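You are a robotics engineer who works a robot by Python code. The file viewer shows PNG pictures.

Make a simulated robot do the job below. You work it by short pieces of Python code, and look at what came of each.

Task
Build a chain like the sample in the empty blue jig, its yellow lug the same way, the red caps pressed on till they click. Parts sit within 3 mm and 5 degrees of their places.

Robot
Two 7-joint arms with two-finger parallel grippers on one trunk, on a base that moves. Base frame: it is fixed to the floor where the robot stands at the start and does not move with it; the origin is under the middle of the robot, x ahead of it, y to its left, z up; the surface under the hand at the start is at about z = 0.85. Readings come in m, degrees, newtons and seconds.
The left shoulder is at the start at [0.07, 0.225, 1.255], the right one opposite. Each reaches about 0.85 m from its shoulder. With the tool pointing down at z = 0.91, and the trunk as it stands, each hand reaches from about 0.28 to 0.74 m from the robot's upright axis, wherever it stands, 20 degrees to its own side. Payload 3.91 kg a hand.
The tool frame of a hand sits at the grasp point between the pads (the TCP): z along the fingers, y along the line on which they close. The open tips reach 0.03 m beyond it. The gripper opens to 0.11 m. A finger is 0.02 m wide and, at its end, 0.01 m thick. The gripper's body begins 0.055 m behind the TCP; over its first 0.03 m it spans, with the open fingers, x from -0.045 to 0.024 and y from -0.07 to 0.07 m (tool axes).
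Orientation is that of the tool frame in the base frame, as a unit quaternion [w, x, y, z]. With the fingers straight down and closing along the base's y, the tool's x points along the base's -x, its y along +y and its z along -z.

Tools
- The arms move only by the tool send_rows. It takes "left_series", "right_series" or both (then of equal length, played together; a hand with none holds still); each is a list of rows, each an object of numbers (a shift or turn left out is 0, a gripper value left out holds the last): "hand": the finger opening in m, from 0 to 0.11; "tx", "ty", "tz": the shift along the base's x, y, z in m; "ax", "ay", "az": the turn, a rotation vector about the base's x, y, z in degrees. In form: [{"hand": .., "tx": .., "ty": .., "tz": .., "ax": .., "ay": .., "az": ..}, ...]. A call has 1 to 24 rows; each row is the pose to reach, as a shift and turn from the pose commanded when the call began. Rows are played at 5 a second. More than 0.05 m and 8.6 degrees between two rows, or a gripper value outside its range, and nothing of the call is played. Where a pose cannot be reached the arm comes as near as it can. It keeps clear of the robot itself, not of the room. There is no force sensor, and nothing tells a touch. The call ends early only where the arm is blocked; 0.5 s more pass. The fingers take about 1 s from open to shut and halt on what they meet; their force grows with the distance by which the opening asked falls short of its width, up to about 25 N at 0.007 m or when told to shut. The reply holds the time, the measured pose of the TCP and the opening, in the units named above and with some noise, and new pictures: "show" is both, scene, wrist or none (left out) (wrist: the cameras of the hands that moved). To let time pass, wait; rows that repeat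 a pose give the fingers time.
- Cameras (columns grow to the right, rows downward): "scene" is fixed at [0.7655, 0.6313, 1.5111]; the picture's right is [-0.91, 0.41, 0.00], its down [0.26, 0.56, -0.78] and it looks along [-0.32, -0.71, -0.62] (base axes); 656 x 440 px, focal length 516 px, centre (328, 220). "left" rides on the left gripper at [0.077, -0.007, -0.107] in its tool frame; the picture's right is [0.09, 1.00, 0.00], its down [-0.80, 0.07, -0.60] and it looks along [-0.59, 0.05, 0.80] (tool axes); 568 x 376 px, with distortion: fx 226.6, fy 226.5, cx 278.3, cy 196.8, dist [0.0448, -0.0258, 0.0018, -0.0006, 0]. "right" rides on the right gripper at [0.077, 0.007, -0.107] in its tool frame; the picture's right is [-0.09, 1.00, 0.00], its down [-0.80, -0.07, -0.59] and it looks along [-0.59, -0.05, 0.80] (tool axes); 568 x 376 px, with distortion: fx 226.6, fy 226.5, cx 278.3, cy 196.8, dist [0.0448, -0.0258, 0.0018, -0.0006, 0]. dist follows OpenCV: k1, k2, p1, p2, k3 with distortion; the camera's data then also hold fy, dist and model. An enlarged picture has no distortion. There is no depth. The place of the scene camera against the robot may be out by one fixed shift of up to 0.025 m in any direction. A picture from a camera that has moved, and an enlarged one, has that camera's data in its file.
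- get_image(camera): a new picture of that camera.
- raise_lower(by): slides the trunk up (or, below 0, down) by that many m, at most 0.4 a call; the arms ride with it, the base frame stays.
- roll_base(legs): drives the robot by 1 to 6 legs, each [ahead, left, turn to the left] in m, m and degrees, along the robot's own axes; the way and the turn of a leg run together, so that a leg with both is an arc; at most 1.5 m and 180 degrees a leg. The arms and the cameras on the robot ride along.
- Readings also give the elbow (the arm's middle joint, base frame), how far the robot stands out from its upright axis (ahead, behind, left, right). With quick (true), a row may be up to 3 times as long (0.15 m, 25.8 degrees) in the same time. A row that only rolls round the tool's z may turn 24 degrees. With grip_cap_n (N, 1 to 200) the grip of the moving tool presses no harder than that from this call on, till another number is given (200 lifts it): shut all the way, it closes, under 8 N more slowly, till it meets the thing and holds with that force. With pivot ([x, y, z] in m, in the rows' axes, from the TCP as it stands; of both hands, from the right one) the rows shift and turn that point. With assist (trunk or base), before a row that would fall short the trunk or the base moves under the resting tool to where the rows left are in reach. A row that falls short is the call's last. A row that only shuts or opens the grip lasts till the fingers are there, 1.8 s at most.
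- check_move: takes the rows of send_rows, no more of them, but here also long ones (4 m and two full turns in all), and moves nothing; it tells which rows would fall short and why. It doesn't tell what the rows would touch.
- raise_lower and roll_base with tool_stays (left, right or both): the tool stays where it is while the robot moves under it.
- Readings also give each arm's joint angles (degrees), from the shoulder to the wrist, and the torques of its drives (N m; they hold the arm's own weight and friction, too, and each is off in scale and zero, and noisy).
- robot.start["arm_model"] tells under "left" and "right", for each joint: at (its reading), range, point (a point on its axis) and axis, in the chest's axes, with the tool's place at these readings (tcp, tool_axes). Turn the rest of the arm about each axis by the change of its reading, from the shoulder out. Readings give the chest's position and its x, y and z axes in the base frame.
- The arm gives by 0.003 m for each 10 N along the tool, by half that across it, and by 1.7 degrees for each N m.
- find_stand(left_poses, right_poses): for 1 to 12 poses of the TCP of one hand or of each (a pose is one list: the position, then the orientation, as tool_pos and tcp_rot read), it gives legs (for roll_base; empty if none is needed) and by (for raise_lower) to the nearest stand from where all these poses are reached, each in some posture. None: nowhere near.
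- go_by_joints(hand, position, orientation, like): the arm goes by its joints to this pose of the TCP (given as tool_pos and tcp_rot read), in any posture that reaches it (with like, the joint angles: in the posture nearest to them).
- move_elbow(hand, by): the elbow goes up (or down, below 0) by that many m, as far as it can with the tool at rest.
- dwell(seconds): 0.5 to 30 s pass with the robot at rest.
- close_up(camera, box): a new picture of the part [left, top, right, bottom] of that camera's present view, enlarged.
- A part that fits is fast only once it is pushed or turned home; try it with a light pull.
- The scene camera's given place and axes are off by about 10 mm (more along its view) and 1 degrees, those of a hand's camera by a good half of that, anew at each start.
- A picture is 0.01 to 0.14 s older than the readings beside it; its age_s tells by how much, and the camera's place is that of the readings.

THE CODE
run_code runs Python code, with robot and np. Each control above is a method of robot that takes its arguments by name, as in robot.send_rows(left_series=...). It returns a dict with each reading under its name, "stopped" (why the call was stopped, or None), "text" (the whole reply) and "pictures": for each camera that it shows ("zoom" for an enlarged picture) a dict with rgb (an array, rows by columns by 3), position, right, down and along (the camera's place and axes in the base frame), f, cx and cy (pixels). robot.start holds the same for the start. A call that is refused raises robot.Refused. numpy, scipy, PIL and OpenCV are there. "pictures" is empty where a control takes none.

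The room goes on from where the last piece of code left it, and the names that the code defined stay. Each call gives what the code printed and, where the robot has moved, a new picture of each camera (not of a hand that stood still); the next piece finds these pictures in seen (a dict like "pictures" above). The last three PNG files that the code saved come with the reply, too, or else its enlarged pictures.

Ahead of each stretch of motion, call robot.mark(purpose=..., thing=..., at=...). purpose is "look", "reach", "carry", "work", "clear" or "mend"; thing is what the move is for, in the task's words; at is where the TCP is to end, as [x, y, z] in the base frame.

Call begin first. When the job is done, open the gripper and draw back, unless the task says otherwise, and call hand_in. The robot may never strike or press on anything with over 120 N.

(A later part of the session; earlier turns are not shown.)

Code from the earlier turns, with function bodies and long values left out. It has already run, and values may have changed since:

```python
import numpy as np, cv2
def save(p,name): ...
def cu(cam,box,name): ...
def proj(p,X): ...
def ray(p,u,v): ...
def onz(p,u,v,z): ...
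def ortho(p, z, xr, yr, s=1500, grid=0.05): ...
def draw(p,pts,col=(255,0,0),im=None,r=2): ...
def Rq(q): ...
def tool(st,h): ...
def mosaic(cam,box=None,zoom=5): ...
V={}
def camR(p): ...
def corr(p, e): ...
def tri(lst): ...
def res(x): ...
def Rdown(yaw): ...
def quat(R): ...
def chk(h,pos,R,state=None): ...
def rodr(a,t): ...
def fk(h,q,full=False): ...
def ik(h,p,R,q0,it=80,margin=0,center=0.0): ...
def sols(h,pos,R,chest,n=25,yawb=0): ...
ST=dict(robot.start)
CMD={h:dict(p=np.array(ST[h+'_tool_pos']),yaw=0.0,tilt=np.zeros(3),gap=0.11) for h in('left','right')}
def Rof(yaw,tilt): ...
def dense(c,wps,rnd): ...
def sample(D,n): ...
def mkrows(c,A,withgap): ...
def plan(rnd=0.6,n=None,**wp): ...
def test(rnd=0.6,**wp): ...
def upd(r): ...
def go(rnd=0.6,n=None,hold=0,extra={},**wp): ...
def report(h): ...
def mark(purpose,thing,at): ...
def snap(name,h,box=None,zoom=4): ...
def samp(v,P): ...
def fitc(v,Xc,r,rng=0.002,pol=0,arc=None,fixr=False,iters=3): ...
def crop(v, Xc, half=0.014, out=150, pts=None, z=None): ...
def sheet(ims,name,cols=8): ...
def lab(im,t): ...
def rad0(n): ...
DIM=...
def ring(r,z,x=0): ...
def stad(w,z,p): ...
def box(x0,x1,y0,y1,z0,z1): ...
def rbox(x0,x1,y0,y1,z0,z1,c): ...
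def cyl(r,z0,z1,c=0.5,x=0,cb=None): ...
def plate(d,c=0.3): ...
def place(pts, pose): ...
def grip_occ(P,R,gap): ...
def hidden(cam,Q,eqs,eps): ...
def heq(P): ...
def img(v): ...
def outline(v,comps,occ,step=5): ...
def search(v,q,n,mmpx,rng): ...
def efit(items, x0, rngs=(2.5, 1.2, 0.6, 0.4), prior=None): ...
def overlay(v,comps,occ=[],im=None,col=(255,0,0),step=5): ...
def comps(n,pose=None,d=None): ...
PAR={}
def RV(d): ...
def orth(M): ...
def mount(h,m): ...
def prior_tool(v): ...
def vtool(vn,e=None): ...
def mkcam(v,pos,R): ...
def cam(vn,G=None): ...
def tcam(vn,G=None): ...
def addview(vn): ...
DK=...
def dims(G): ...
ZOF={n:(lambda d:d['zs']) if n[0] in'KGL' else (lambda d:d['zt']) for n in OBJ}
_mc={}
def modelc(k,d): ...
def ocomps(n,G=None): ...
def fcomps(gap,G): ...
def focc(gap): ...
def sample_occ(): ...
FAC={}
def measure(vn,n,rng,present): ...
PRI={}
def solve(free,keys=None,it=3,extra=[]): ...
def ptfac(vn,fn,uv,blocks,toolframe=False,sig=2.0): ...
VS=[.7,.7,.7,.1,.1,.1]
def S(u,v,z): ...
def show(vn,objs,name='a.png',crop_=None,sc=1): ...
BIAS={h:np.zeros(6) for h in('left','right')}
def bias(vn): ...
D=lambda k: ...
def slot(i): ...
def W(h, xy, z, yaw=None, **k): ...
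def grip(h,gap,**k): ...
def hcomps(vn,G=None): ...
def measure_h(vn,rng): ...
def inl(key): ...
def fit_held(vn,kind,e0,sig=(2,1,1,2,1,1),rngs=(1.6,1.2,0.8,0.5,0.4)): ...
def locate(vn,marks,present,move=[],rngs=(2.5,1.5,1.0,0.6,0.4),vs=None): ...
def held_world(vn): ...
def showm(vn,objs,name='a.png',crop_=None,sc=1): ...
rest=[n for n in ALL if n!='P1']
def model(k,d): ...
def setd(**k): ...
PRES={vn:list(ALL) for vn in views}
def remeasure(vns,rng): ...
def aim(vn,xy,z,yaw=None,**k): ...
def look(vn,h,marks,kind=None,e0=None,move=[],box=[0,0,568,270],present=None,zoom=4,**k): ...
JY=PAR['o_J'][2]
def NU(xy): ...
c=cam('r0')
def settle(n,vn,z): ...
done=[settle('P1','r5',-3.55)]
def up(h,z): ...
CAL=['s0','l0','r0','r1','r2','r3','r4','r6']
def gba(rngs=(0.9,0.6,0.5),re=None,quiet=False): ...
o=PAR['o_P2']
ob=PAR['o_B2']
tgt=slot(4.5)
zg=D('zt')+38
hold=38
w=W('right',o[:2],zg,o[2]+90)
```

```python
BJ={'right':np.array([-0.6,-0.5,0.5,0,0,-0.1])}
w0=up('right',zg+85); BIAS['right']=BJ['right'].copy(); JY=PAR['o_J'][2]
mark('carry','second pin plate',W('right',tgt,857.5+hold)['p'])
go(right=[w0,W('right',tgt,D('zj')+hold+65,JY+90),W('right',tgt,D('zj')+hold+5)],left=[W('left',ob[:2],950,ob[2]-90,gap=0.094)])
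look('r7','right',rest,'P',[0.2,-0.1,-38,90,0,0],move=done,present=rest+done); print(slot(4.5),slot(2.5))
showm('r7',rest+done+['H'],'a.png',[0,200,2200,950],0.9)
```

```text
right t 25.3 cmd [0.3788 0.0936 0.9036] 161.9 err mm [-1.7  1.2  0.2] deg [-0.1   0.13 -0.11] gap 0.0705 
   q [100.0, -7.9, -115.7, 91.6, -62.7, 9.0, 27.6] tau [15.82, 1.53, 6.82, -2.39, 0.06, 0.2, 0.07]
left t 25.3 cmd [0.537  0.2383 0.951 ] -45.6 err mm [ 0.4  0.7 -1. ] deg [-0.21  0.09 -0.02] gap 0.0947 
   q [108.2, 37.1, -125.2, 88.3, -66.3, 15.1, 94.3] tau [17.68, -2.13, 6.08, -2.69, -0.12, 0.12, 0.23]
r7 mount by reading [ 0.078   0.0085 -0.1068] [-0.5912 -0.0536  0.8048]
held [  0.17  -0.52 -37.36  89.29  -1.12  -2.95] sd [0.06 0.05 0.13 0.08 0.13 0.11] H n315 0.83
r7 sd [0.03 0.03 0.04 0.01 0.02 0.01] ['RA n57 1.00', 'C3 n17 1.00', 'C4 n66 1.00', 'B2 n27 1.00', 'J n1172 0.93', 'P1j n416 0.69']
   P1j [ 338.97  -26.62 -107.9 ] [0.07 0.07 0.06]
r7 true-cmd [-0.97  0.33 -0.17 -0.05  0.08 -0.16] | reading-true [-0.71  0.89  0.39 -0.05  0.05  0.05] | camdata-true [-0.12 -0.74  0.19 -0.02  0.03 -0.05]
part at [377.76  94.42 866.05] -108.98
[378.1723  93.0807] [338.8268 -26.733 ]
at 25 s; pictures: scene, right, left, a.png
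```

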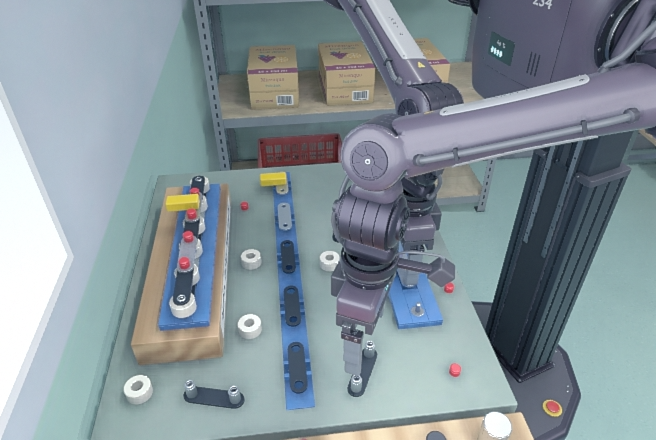

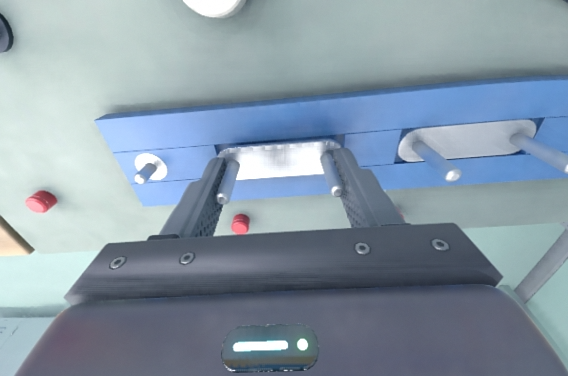

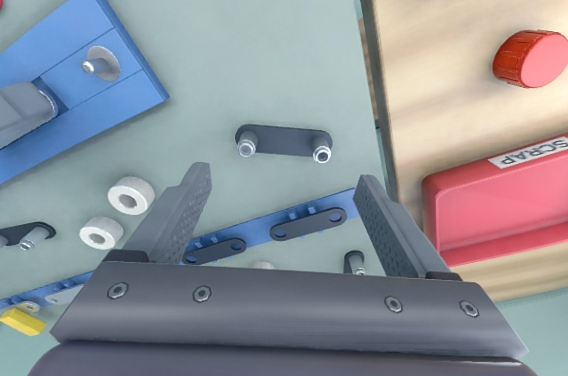

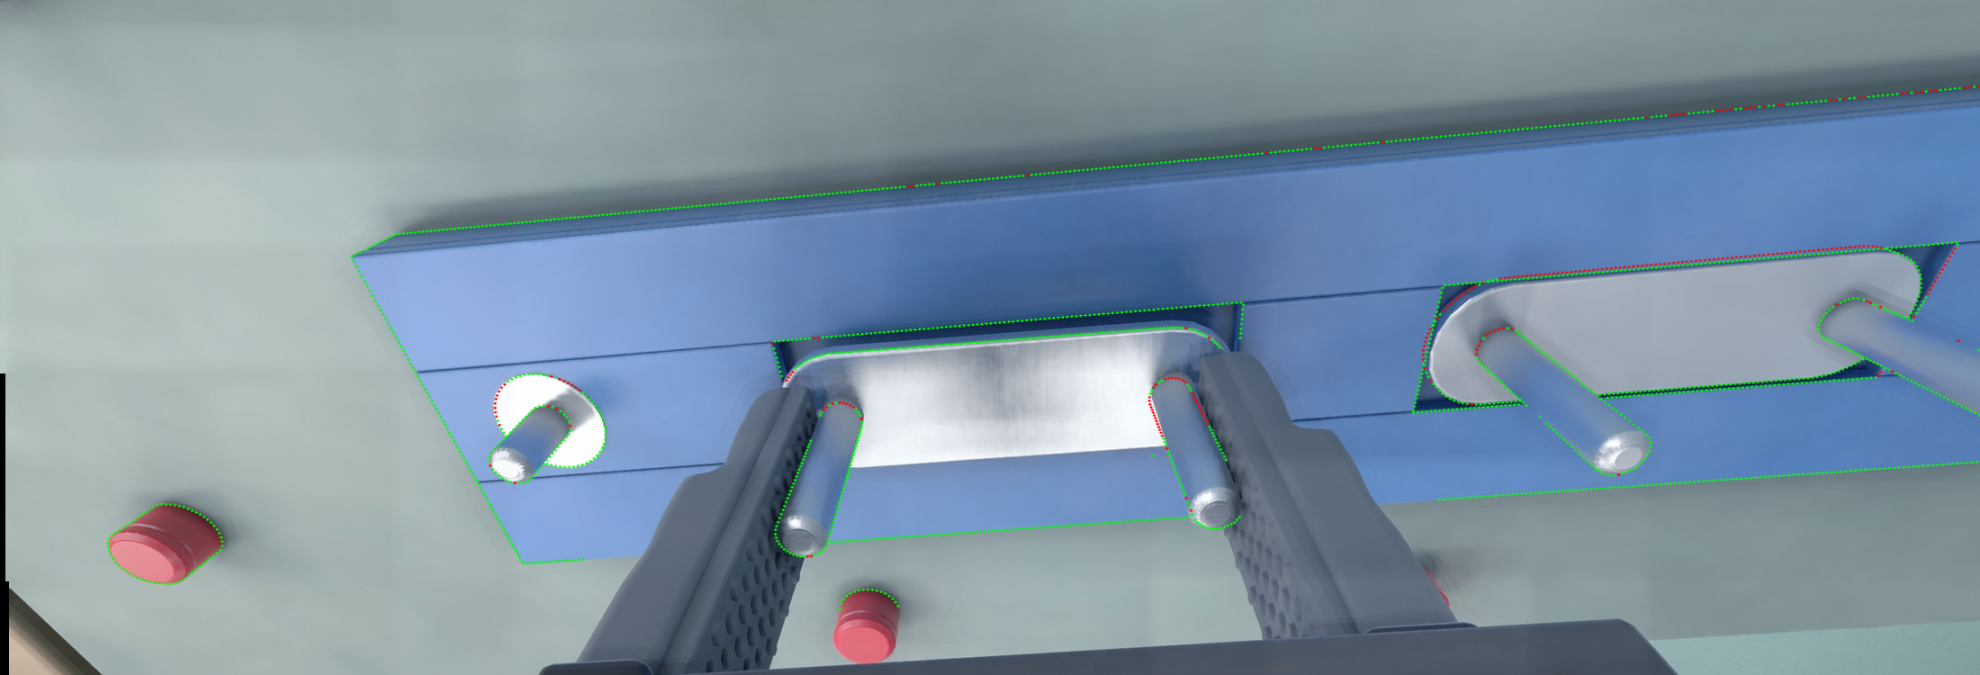

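```python
def fit_held(vn,kind,e0,sig=(2,1,1,2,1,1),starts=None):
    v=V[vn]; v['hk']=kind; e0=np.array(e0,float); PRI['h_'+vn]=(e0.copy(),sig); best=[]
    for dx,dz in starts or [(x,z) for x in(-1.6,-0.8,0,0.8,1.6) for z in(-0.9,0,0.9)]:
        PAR['h_'+vn]=e0+[dx,0,dz,0,0,0]
        for rng in(0.9,0.5,0.35): measure_h(vn,rng); sd=solve(['h_'+vn],[(vn,'H')],2)
        r=FAC[(vn,'H')]['rs'](PAR); sc=np.sum(np.exp(-(r/0.15)**2))-0.5*np.sum(((PAR['h_'+vn]-e0)/sig)**2)
        best.append((sc,PAR['h_'+vn].copy()))
    best.sort(key=lambda b:-b[0]); PAR['h_'+vn]=best[0][1]
    for rng in(0.4,0.3): measure_h(vn,rng); sd=solve(['h_'+vn],[(vn,'H')],3)
    v['held']=[P for P,_ in hcomps(vn)]
    print('held',PAR['h_'+vn].round(2),'sd',sd['h_'+vn].round(2),inl((vn,'H')),'scores',[int(b[0]) for b in best[:8]])
fit_held('r7','P',[0.2,-0.1,-38,90,0,0])
print(held_world('r7')[:2],slot(4.5))
showm('r7',['J','H'],'a.png',[700,400,1600,880],1.6)
```

```text
held [ -1.13  -0.13 -38.27  89.78   0.02  -0.17] sd [0.06 0.04 0.12 0.09 0.11 0.12] H n424 0.97 scores [356, 353, 353, 352, 350, 208, 161, 148]
(array([378.8685,  93.6479, 865.1367]), np.float64(-108.45053479937062)) [378.1723  93.0807]
at 25 s; pictures: a.png
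```

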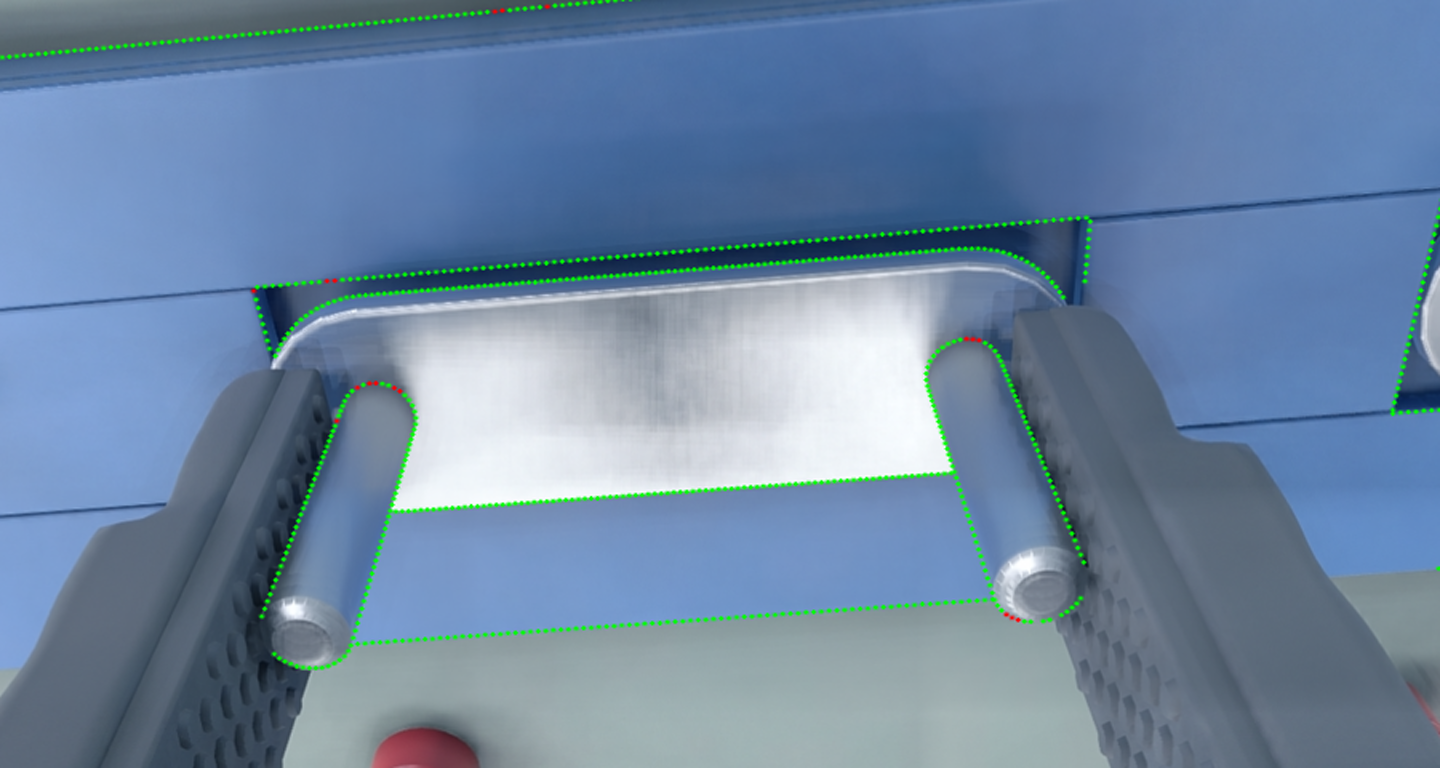

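```python
go(right=[aim('r7',slot(4.5),863.0,JY,v=0.004),aim('r7',slot(4.5),857.3,JY,v=0.005)],rnd=0.3)
look('r8','right',rest,'P',PAR['h_r7'],present=rest+done,starts=[(0,0)]); print(slot(4.5))
showm('r8',[],'a.png',[700,400,1600,880],1.6)
```

```text
aim: shift [-0.7  -0.57 -2.14] turn 0.27 part tilt [0.24 0.01]
aim: shift [-0.7  -0.57 -7.84] turn 0.27 part tilt [0.24 0.01]
right t 26.3 cmd [0.3781 0.093  0.8957] 162.2 err mm [-1.3  2.1  0.1] deg [0.   0.   0.09] gap 0.0705 
   q [99.2, -8.1, -116.5, 91.4, -62.0, 8.2, 27.2] tau [14.73, 1.25, 6.67, -1.84, 0.03, 0.47, 0.05]
r8 mount by reading [ 0.0777  0.0091 -0.1063] [-0.5922 -0.0522  0.8041]
held [ -1.17  -0.11 -38.16  89.7    0.02  -0.04] sd [0.06 0.04 0.11 0.09 0.11 0.11] H n427 0.96 scores [354]
r8 sd [0.06 0.04 0.05 0.02 0.06 0.01] ['RA n53 1.00', 'C4 n69 1.00', 'J n1203 0.93']
r8 true-cmd [-1.27  0.48  0.18  0.01 -0.03  0.03] | reading-true [-0.    1.61 -0.13 -0.01  0.03  0.06] | camdata-true [ 0.   -0.56 -0.77 -0.04  0.09 -0.01]
part at [377.97  93.24 857.77] -108.09
[378.1723  93.0807]
at 26 s; pictures: scene, right, a.png
```

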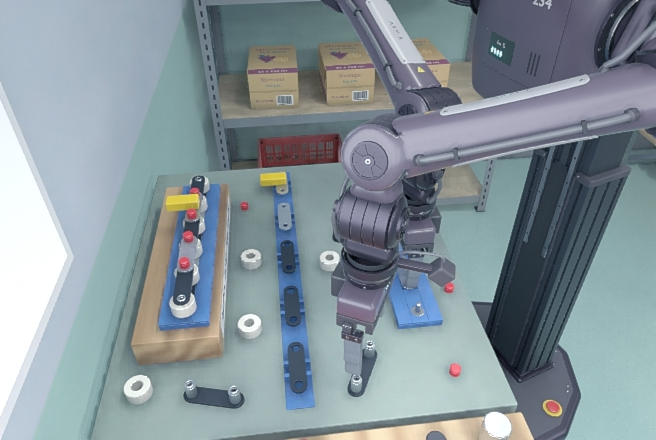

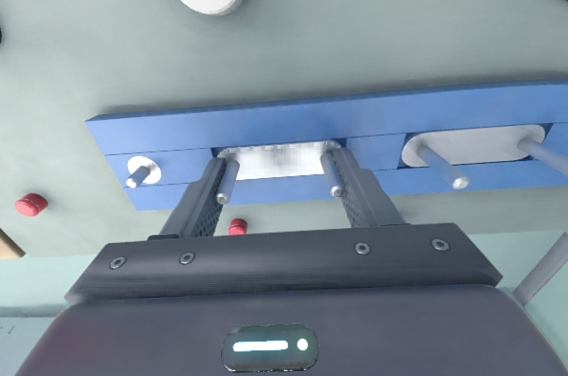

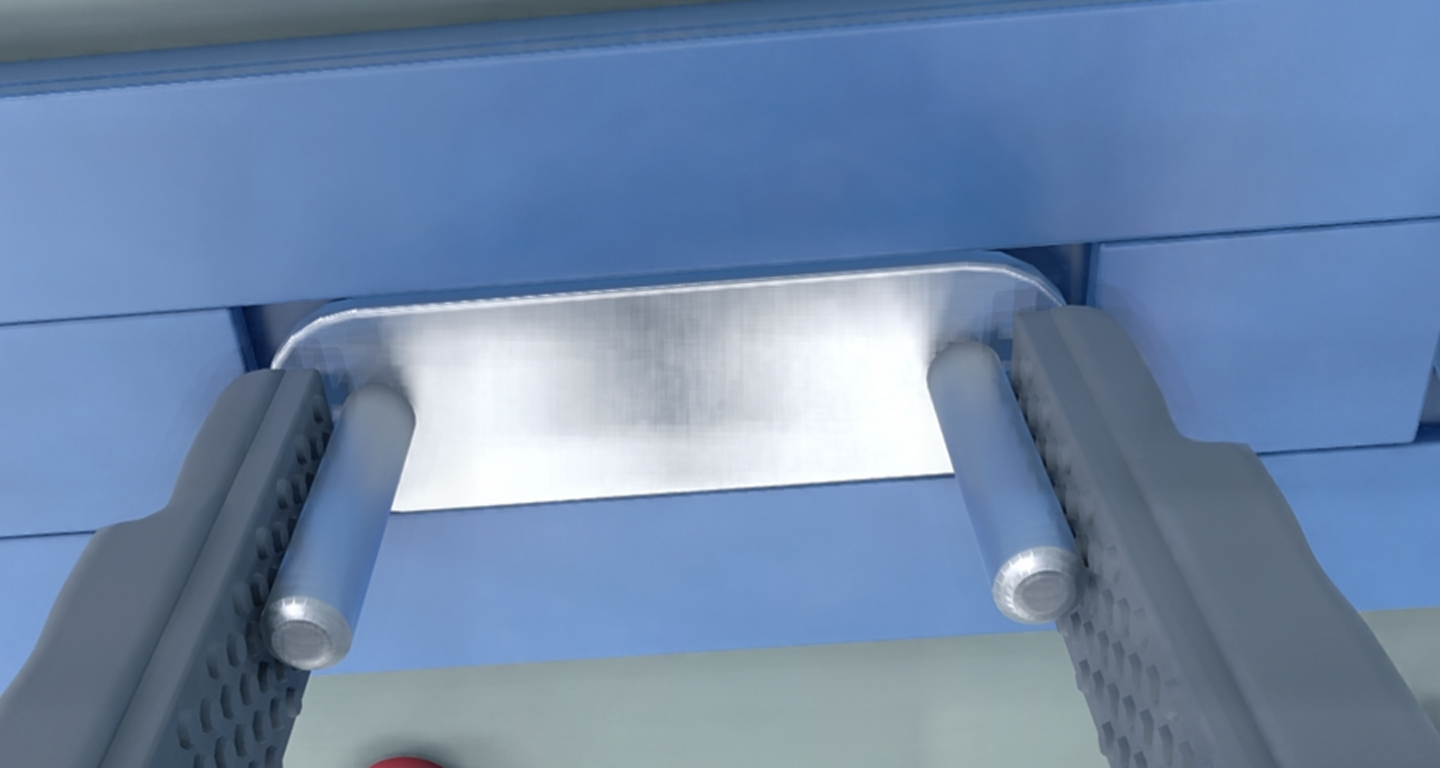

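```python
done.append(settle('P2','r8',-3.5))
mark('clear','second pin plate',up('right',950)['p'])
grip('right',0.086)
o=PAR['o_B1']
mark('reach','bush plate',W('right',o[:2],884)['p'])
go(right=[up('right',962),W('right',o[:2],945,o[2]+90,gap=0.094)])
snap('r9','right',[0,0,568,270]); snap('l1','left',[0,0,420,300])
z=cu('right',[225,95,345,175],'a.png'); z=cu('left',[225,105,345,185],'b.png')
```

```text
right grip -> 0.0863 t 27.2 None
right t 29.4 cmd [ 0.4229 -0.0779  0.9448] 152.0 err mm [-3.2 -0.3  0.2] deg [-0.08  0.14 -0.02] gap 0.0937 
   q [108.0, 23.6, -119.6, 110.2, -63.8, 8.0, 22.1] tau [15.49, -0.4, 6.65, -2.55, -0.06, 0.23, 0.16]
r9 mount by reading [ 0.0791  0.0081 -0.1072] [-0.5921 -0.0541  0.804 ]
l1 mount by reading [ 0.0788 -0.0064 -0.1077] [-0.5927  0.0516  0.8037]
at 29 s; pictures: scene, right, a.png, b.png
```

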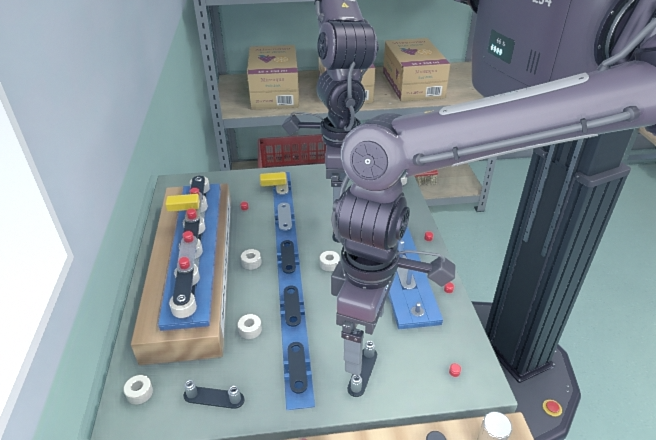

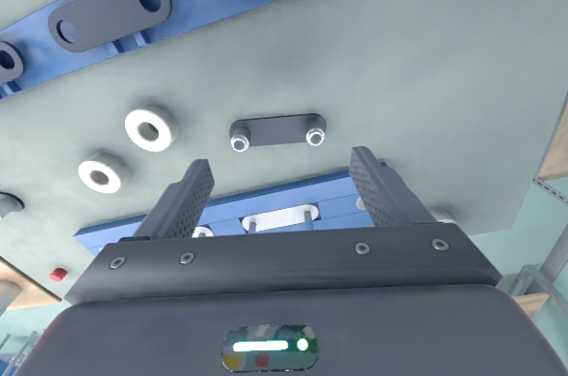

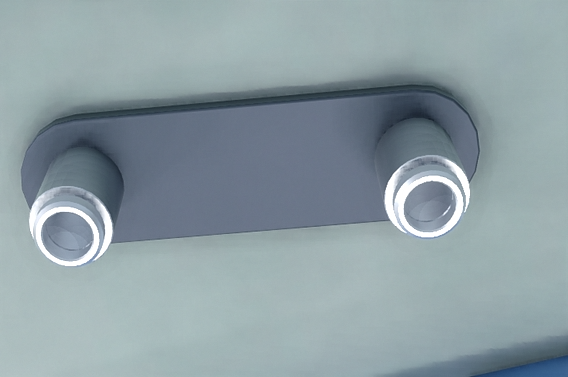

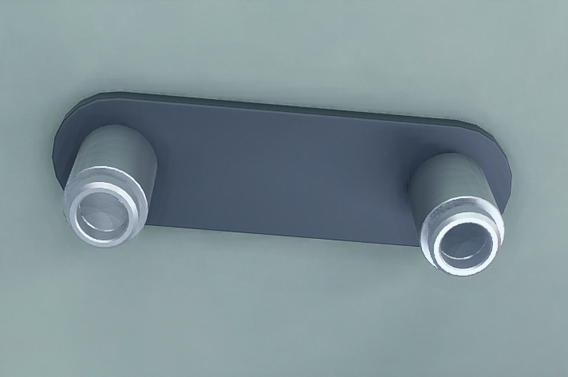

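```python
_model1=model
DIM.update(ri=4.5); setd(ri=4.5,rn=6.3,hn=27.6,hb=23.6,rb=7.5)
for k in('rn','hb'): PRI['d_'+k]=(PAR['d_'+k].copy(),[0.1])
DK['B']=DK['B']+['ri']
def model(k,d):
    if k!='B': return _model1(k,d)
    h=d['p']/2
    return [(plate(d),1)]+[(cyl(d['rb'],d['t'],d['hb'],0.9,s*h,cb=0),1) for s in(-1,1)]+[(cyl(d['rn'],d['hb'],d['hn'],0.5,s*h,cb=0),1) for s in(-1,1)]+[(cyl(d['ri'],d['hn']+.04,d['hn']+.06,0,s*h,cb=0),1) for s in(-1,1)]
_mc.clear()
# the right gripper as seen by the left camera, in its place at that time
P,R=tool(ST,'right'); V['l1']['occ']=[heq(o) for o in grip_occ(P,R,0.094)]
for vn in('r9','l1'):
    PRES[vn]=rest+done; locate(vn,rest,rest+done); PRI[vn]=(np.zeros(6),VS)
PRI['r7']=(np.zeros(6),VS)
CAL+=['r7','r9','l1']
gba(rngs=(0.9,0.6,0.5,0.4),re=['s0','l0','r0','r7','r9','l1'])
BIAS['right']=bias('r9'); BIAS['left']=bias('l1')
for n in ['B1','B2','J']+done: print(n,PAR['o_'+n].round(2))
showm('r9',rest+done+['F'],'a.png',[850,380,1400,680],2.5); showm('l1',rest+done+['F'],'b.png',[850,420,1400,720],2.5); showm('l1',rest+done+['F'],'c.png')
```

```text
r9 sd [0.05 0.03 0.05 0.01 0.02 0.01] ['RA n110 0.98', 'RB n122 0.98', 'B1 n373 0.76', 'B2 n70 0.94', 'K1 n154 0.82', 'K2 n56 0.98', 'J n235 0.74']
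r9 true-cmd [-2.19 -1.25  1.17  0.04  0.05  0.01] | reading-true [-1.    0.94 -0.98 -0.12  0.09 -0.04] | camdata-true [ 0.41 -0.8  -0.72  0.06  0.04  0.02]
l1 sd [0.05 0.03 0.05 0.01 0.02 0.01] ['RA n66 1.00', 'RB n42 1.00', 'B1 n165 0.96', 'B2 n368 0.81', 'B3 n32 1.00', 'K2 n47 0.91', 'K3 n144 0.93', 'J n529 0.94']
l1 true-cmd [-2.03  1.52 -1.51 -0.25  0.05  0.02] | reading-true [ 0.75 -1.95  0.21  0.04  0.03 -0.04] | camdata-true [-0.03 -0.36  1.01 -0.08  0.04  0.03]
m_left [ 1.75 -2.88 11.26  0.38  0.34  0.3 ]
m_right [-3.07 -0.97  1.32  0.21  0.1  -0.01]
m_scene [  6.39   5.3  -19.21  -0.39  -0.32  -0.5 ]
{'zt': 847.11, 'p': 63.09, 'w': 12.42, 't': 3.98, 'rR': 17.98, 'hR': 18.85, 'rp': 3.98, 'hp': 45.0, 'rb': 7.47, 'hb': 23.55, 'rn': 6.15, 'hn': 27.61, 'rc': 7.91, 'hc': 12.59, 'zs': 859.13, 'jw': 35.98, 'jl': 180.19, 'zj': 860.68, 'rw': 10.74, 'tw': 0.56, 'hj': 879.21, 'recw': 13.19, 'recl': 44.94, 'lw': 13.0, 'l0': -10.0, 'l1': 45.0, 'lh': 17.0, 'wf': 9.86, 'ri': 4.43}
s0 ['RA n71 1.00', 'RB n67 0.94', 'RC n67 0.94', 'RD n78 0.99', 'RE n92 1.00', 'RF n35 1.00', 'C1 n28 0.96', 'C2 n29 1.00', 'C3 n35 1.00', 'C4 n41 1.00', 'B1 n185 0.84', 'B2 n278 0.84', 'B3 n292 0.82', 'P1 n148 0.71', 'G n73 0.92', 'K1 n85 0.93', 'K2 n102 0.97', 'K3 n125 0.96', 'L n50 0.76', 'J n653 0.87']
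l0 ['RA n65 0.97', 'RB n69 1.00', 'RC n56 0.95', 'RD n45 0.91', 'RE n21 0.81', 'C1 n33 1.00', 'C4 n32 0.97', 'B1 n289 0.75', 'B2 n192 0.80', 'B3 n131 0.65', 'G n120 0.97', 'K1 n104 0.99', 'K2 n77 0.97', 'K3 n82 0.95', 'J n430 0.92', 'F n151 0.97']
r0 ['RA n73 0.81', 'RB n67 0.76', 'RC n51 0.76', 'C1 n24 0.96', 'B1 n268 0.81', 'B2 n215 0.69', 'B3 n53 0.58', 'P2 n77 0.66', 'G n98 0.59', 'K1 n92 0.74', 'K2 n87 0.78', 'K3 n83 0.84', 'L n91 0.51', 'J n130 0.62', 'F n122 0.98']
r7 ['H n424 0.96', 'RA n57 1.00', 'C3 n17 1.00', 'C4 n66 1.00', 'B2 n27 1.00', 'J n1169 0.92', 'P1j n418 0.71']
r9 ['RA n110 0.98', 'RB n122 0.98', 'B1 n372 0.81', 'B2 n71 0.96', 'K1 n154 0.84', 'K2 n56 0.98', 'J n235 0.72', 'P1j n67 0.18', 'F n121 0.98']
l1 ['RA n65 1.00', 'RB n42 1.00', 'B1 n162 0.96', 'B2 n367 0.86', 'B3 n32 1.00', 'K2 n47 0.94', 'K3 n144 0.99', 'J n505 0.98', 'P2j n196 0.93', 'F n147 1.00']
r9 true-cmd [-2.3  -1.37  0.69  0.05  0.03 -0.  ] | reading-true [-0.89  1.06 -0.51 -0.13  0.11 -0.02] | camdata-true [ 0.52 -0.68 -0.24  0.04  0.06  0.04]
l1 true-cmd [-1.99  1.64 -1.6  -0.25  0.07  0.01] | reading-true [ 0.7  -2.07  0.31  0.04  0.02 -0.03] | camdata-true [-0.07 -0.49  1.11 -0.08  0.02  0.04]
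B1 [421.61 -77.49  62.01]
B2 [537.05 239.46  44.43]
J [358.48  33.14  71.81]
P1j [ 338.91  -26.71 -107.91]
P2j [ 377.92   93.3  -107.94]
at 29 s; pictures: a.png, b.png, c.png
```

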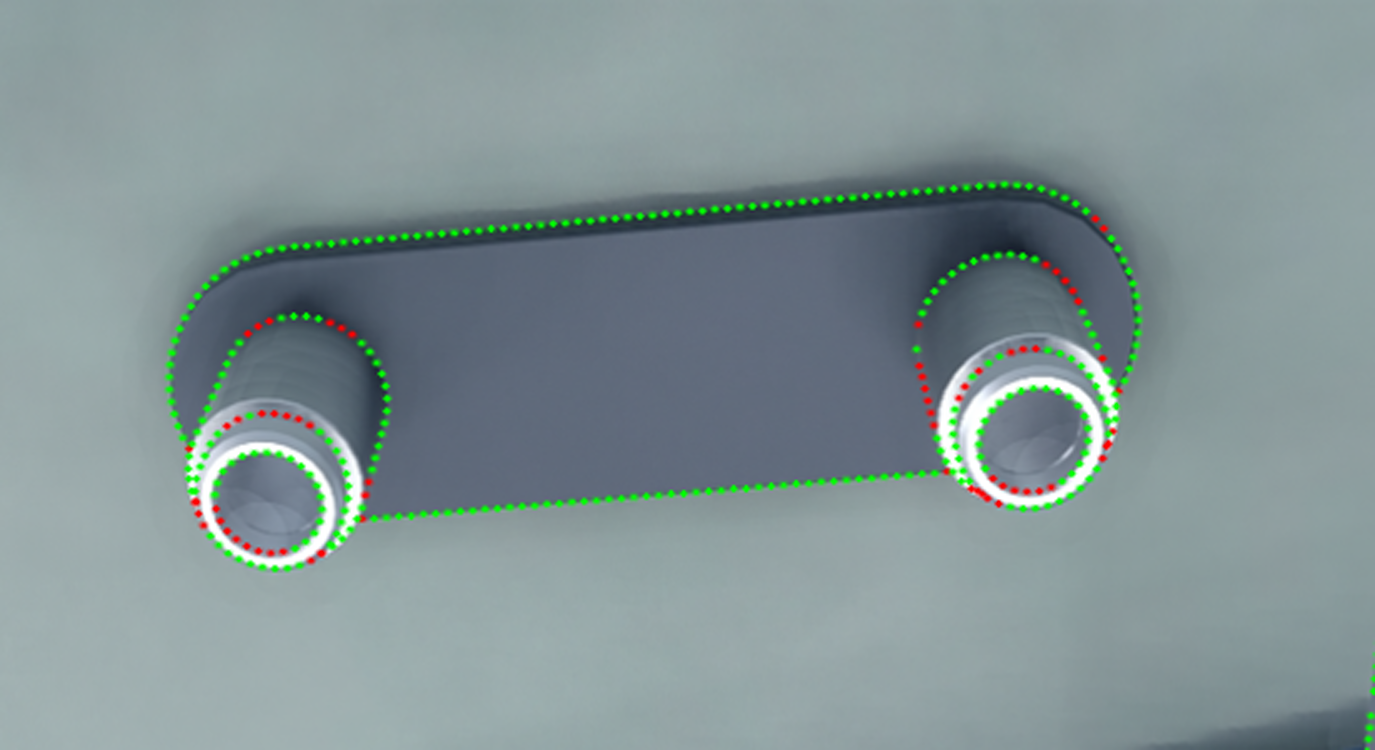

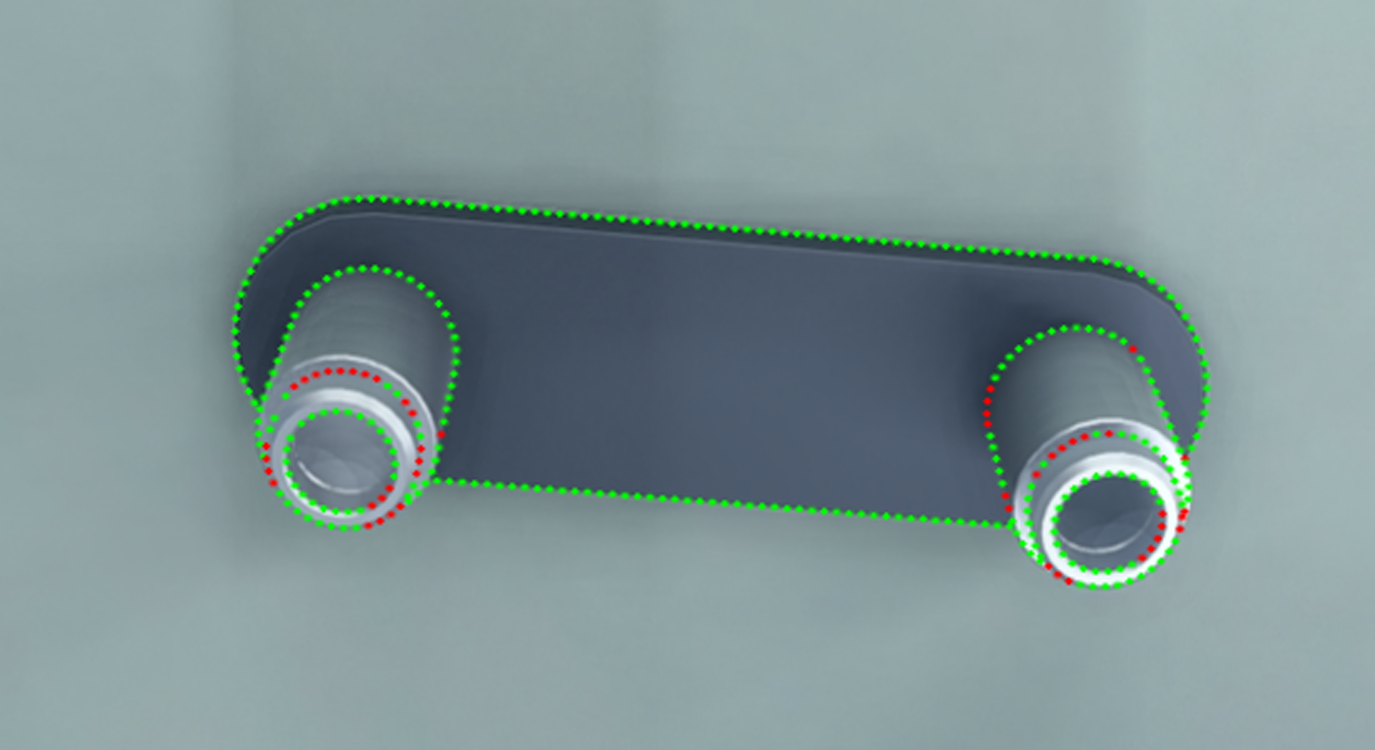

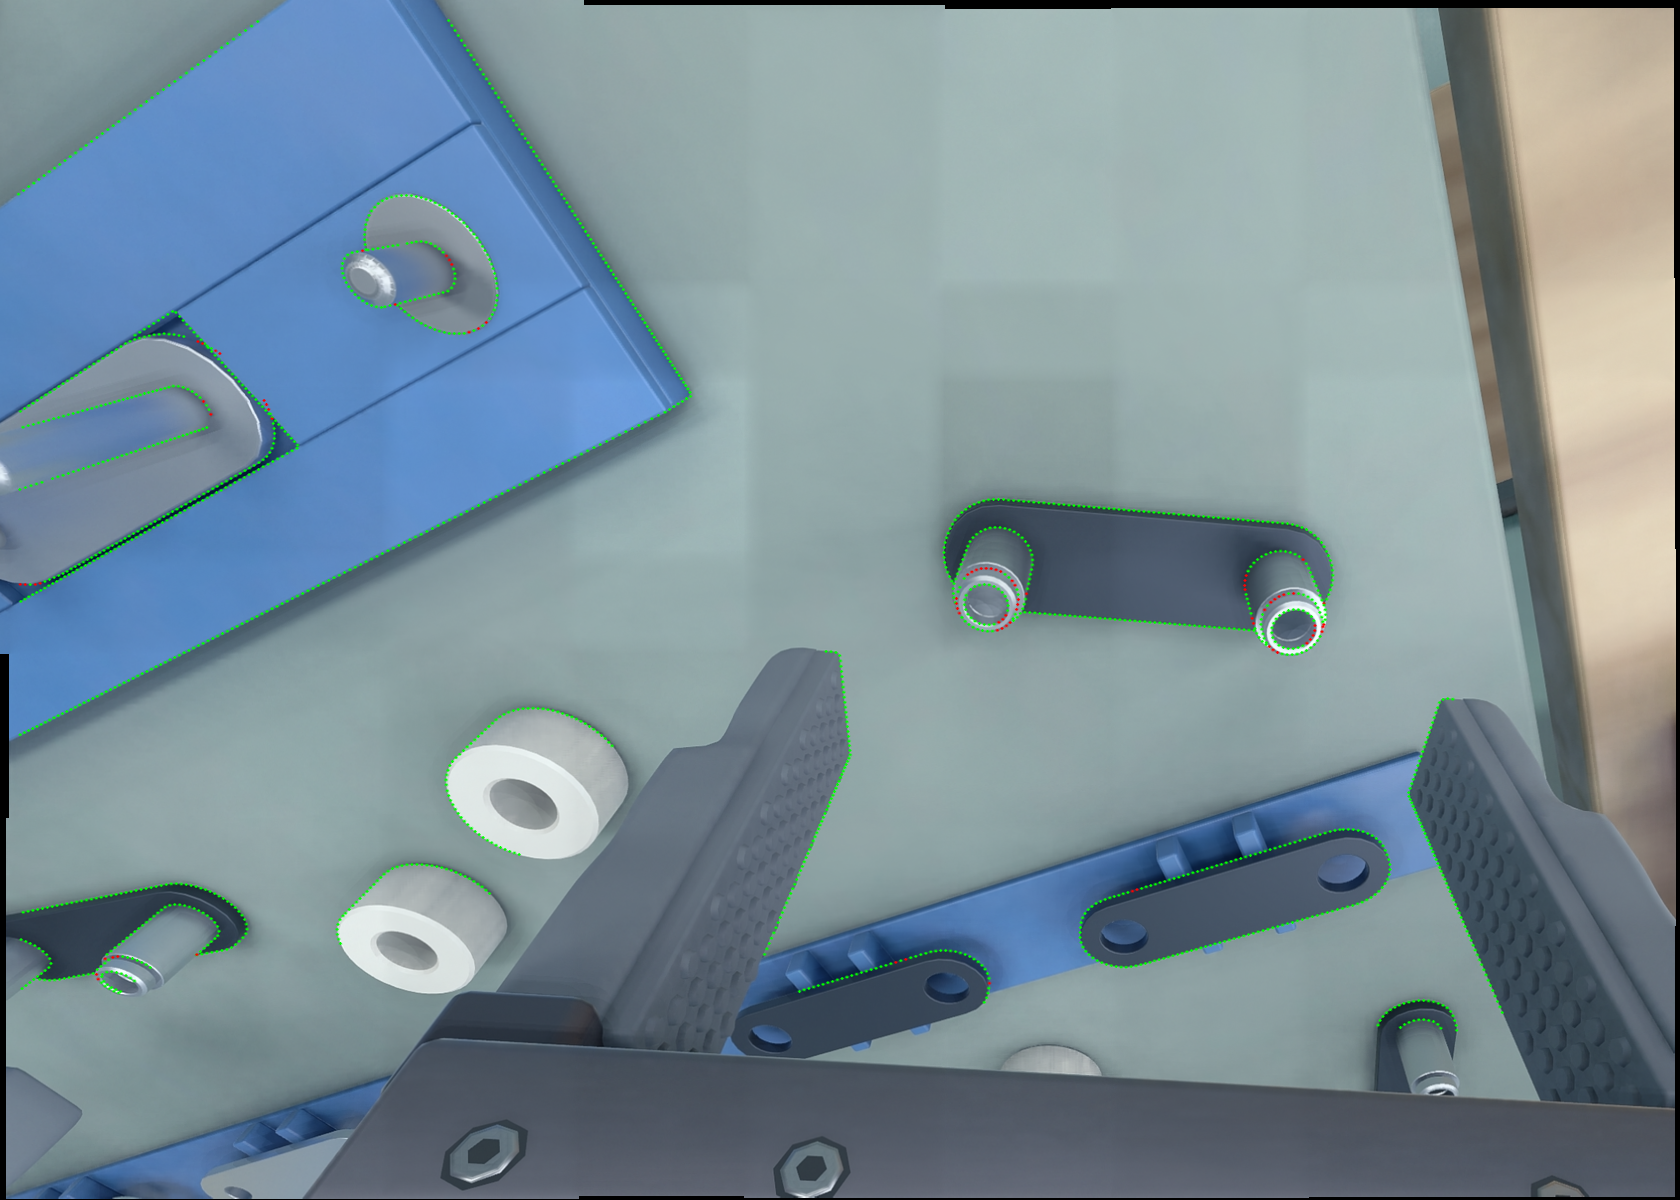

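```python
_model2=model
def model(k,d):
    if k=='Q':
        h=d['p']/2
        return [(np.r_[stad(d['w']-0.15,d['t']-0.2,d['p']),stad(d['w']-0.3,d['t'],d['p'])],1)]+[(cyl(d['rp'],d['t'],d['hp'],1.6,s*h,cb=0),1) for s in(-1,1)]
    return _model2(k,d)
DK['Q']=DK['P']; _mc.clear()
for i in'12':
    PAR['o_Q'+i]=PAR['o_P%sj'%i].copy(); ZOF['Q'+i]=(lambda d:d['zj']+d['tw']-d['t'])
done=['Q1','Q2']
def pin(i):
    if i in(1,6): return slot(i)
    o=PAR['o_Q1' if i<4 else 'o_Q2']; a=np.radians(o[2]); e=np.array([np.cos(a),np.sin(a)]); e*=np.sign(e[1])
    return o[:2]+e*D('p')/2*(1 if i%2 else -1)
def pair(i):
    a,b=pin(i),pin(i+1); return (a+b)/2,np.degrees(np.arctan2(*(b-a)[::-1]))
ZB=lambda:D('zj')+D('tw')          # underside of a seated bush plate
ZP=lambda:ZB()-D('t')+D('hp')      # top of the tall pins
o=PAR['o_B1']; hold=37; zg=D('zt')+hold
BIAS['right'][2]=0.3
w=W('right',o[:2],zg,o[2]+90); mark('reach','bush plate',w['p'])
go(right=[w]); grip('right',0.072)
print(ZB(),ZP(),pair(1))
```

```text
right t 30.6 cmd [ 0.4239 -0.0761  0.8838] 152.0 err mm [-1.  -1.1  0.4] deg [-0.08  0.14 -0.03] gap 0.0937 
   q [101.3, 20.3, -124.2, 105.0, -58.3, 2.7, 20.2] tau [16.55, -0.56, 6.52, -1.46, -0.04, 0.2, 0.13]
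right grip -> 0.0774 t 31.7 None
861.246195853299 902.2656310272813 (array([319.2254, -86.7183]), np.float64(71.59727064550464))
at 32 s; pictures: scene, right
```

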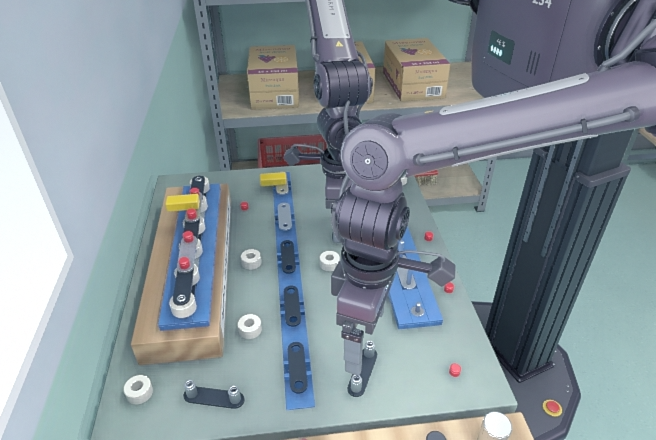

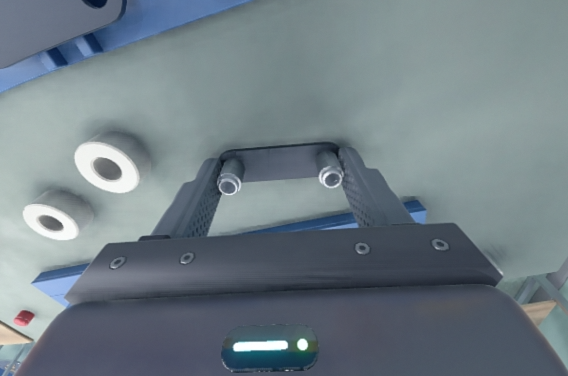

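```python
tgt,ty=pair(1)
w0=up('right',ZP()+hold+22); BIAS['right']=BJ['right'].copy()
mark('carry','bush plate',W('right',tgt,ZB()+hold)['p'])
go(right=[w0,W('right',tgt,ZP()+hold+22,ty+90),W('right',tgt,ZP()+hold+5)])
rest.remove('B1')
look('r10','right',rest,'B',[0,-0.1,-hold,90,0,0],move=['Q1'],present=rest+done); print(pair(1))
showm('r10',rest+done+['H'],'a.png',[200,200,2000,950],1)
```

```text
right t 33.5 cmd [ 0.3198 -0.0862  0.9438] 161.7 err mm [ 1.4 -2.2  1.4] deg [ 0.26  0.19 -0.  ] gap 0.0774 
   q [109.4, 26.8, -119.6, 130.1, -63.1, 0.5, 27.3] tau [13.96, 0.11, 6.1, -1.14, -0.01, 0.29, 0.14]
r10 mount by reading [ 0.0768  0.0069 -0.1061] [-0.5929 -0.053   0.8035]
held [  0.55  -0.16 -37.01  90.11   0.06   0.47] sd [0.06 0.05 0.11 0.11 0.18 0.13] H n555 0.88 scores [411, 406, 401, 398, 393, 380, 331, 327]
r10 sd [0.1  0.08 0.08 0.03 0.05 0.01] ['RF n36 1.00', 'C3 n48 0.98', 'J n734 0.87', 'Q1 n224 0.95']
   Q1 [ 339.24  -26.47 -107.98] [0.05 0.08 0.07]
r10 true-cmd [ 0.56 -1.67  0.27  0.19  0.16 -0.14] | reading-true [ 0.81 -0.52  1.17  0.07  0.03  0.14] | camdata-true [ 0.52 -0.23  0.38  0.09  0.13  0.04]
part at [319.82 -87.43 907.03] -108.33
(array([319.3741, -86.5945]), np.float64(71.41347213341223))
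at 33 s; pictures: scene, right, a.png
```

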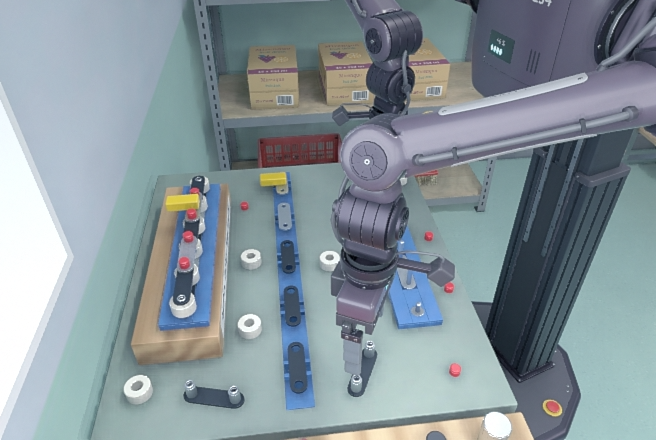

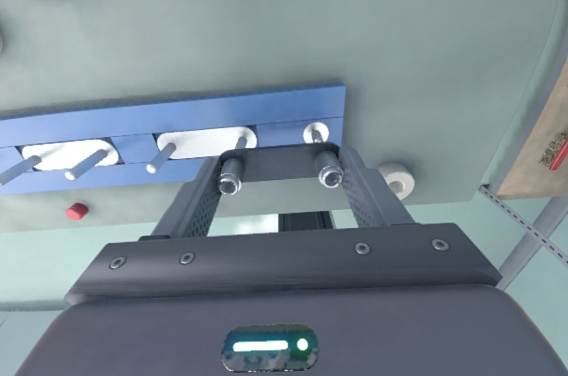

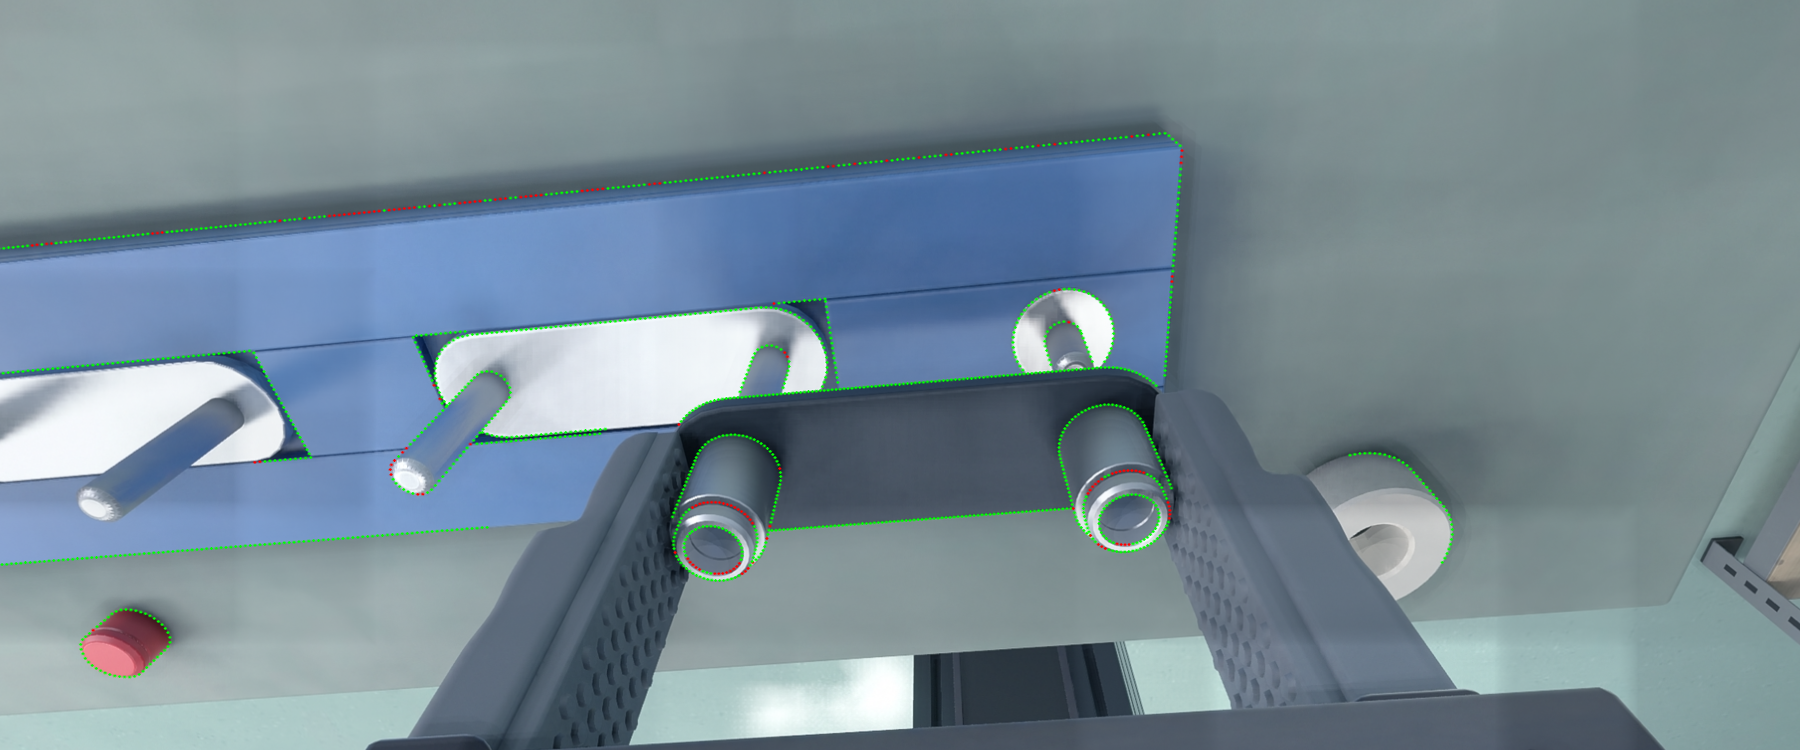

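```python
tgt,ty=pair(1)
go(right=[aim('r10',tgt,ZP()+1.5,ty,v=0.005),aim('r10',tgt,D('hj')+2.5,ty,v=0.01)],rnd=0.3)
look('r11','right',rest,'B',PAR['h_r10']*[1,1,1,1,0,0],move=['Q1'],present=rest+done,starts=[(0,0)],sig=(2,1,1,2,.4,.4)); print(pair(1))
showm('r11',rest+done+['H'],'a.png',[500,300,1700,900],1.2)
```

```text
aim: shift [-0.44  0.83 -3.26] turn -0.26 part tilt [-0.26  0.01]
aim: shift [ -0.44   0.83 -25.32] turn -0.26 part tilt [-0.26  0.01]
right t 34.7 cmd [ 0.3194 -0.0854  0.9184] 161.4 err mm [-1.5 -2.6 -0.5] deg [0.26 0.19 0.26] gap 0.0774 
   q [105.7, 25.5, -121.9, 128.1, -61.5, -3.5, 26.2] tau [14.11, -0.14, 5.94, -0.51, -0.02, 0.29, 0.15]
r11 mount by reading [ 0.0766  0.0075 -0.1073] [-0.592  -0.0512  0.8044]
held [  0.57  -0.17 -37.02  90.09   0.04   0.44] sd [0.06 0.04 0.11 0.1  0.17 0.13] H n555 0.87 scores [408]
r11 sd [0.08 0.08 0.07 0.03 0.05 0.01] ['RF n42 1.00', 'C3 n40 1.00', 'J n784 0.89', 'Q1 n223 0.94']
   Q1 [ 338.78  -26.97 -108.72] [0.05 0.1  0.08]
r11 true-cmd [-0.65 -1.89  0.43  0.19  0.16  0.12] | reading-true [-0.83 -0.72 -0.97  0.08  0.03  0.14] | camdata-true [-1.48 -1.2  -0.67 -0.03  0.1   0.06]
part at [318.15 -86.82 881.86] -108.35
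(array([318.9492, -86.7786]), np.float64(72.03992165622029))
at 35 s; pictures: scene, right, a.png
```

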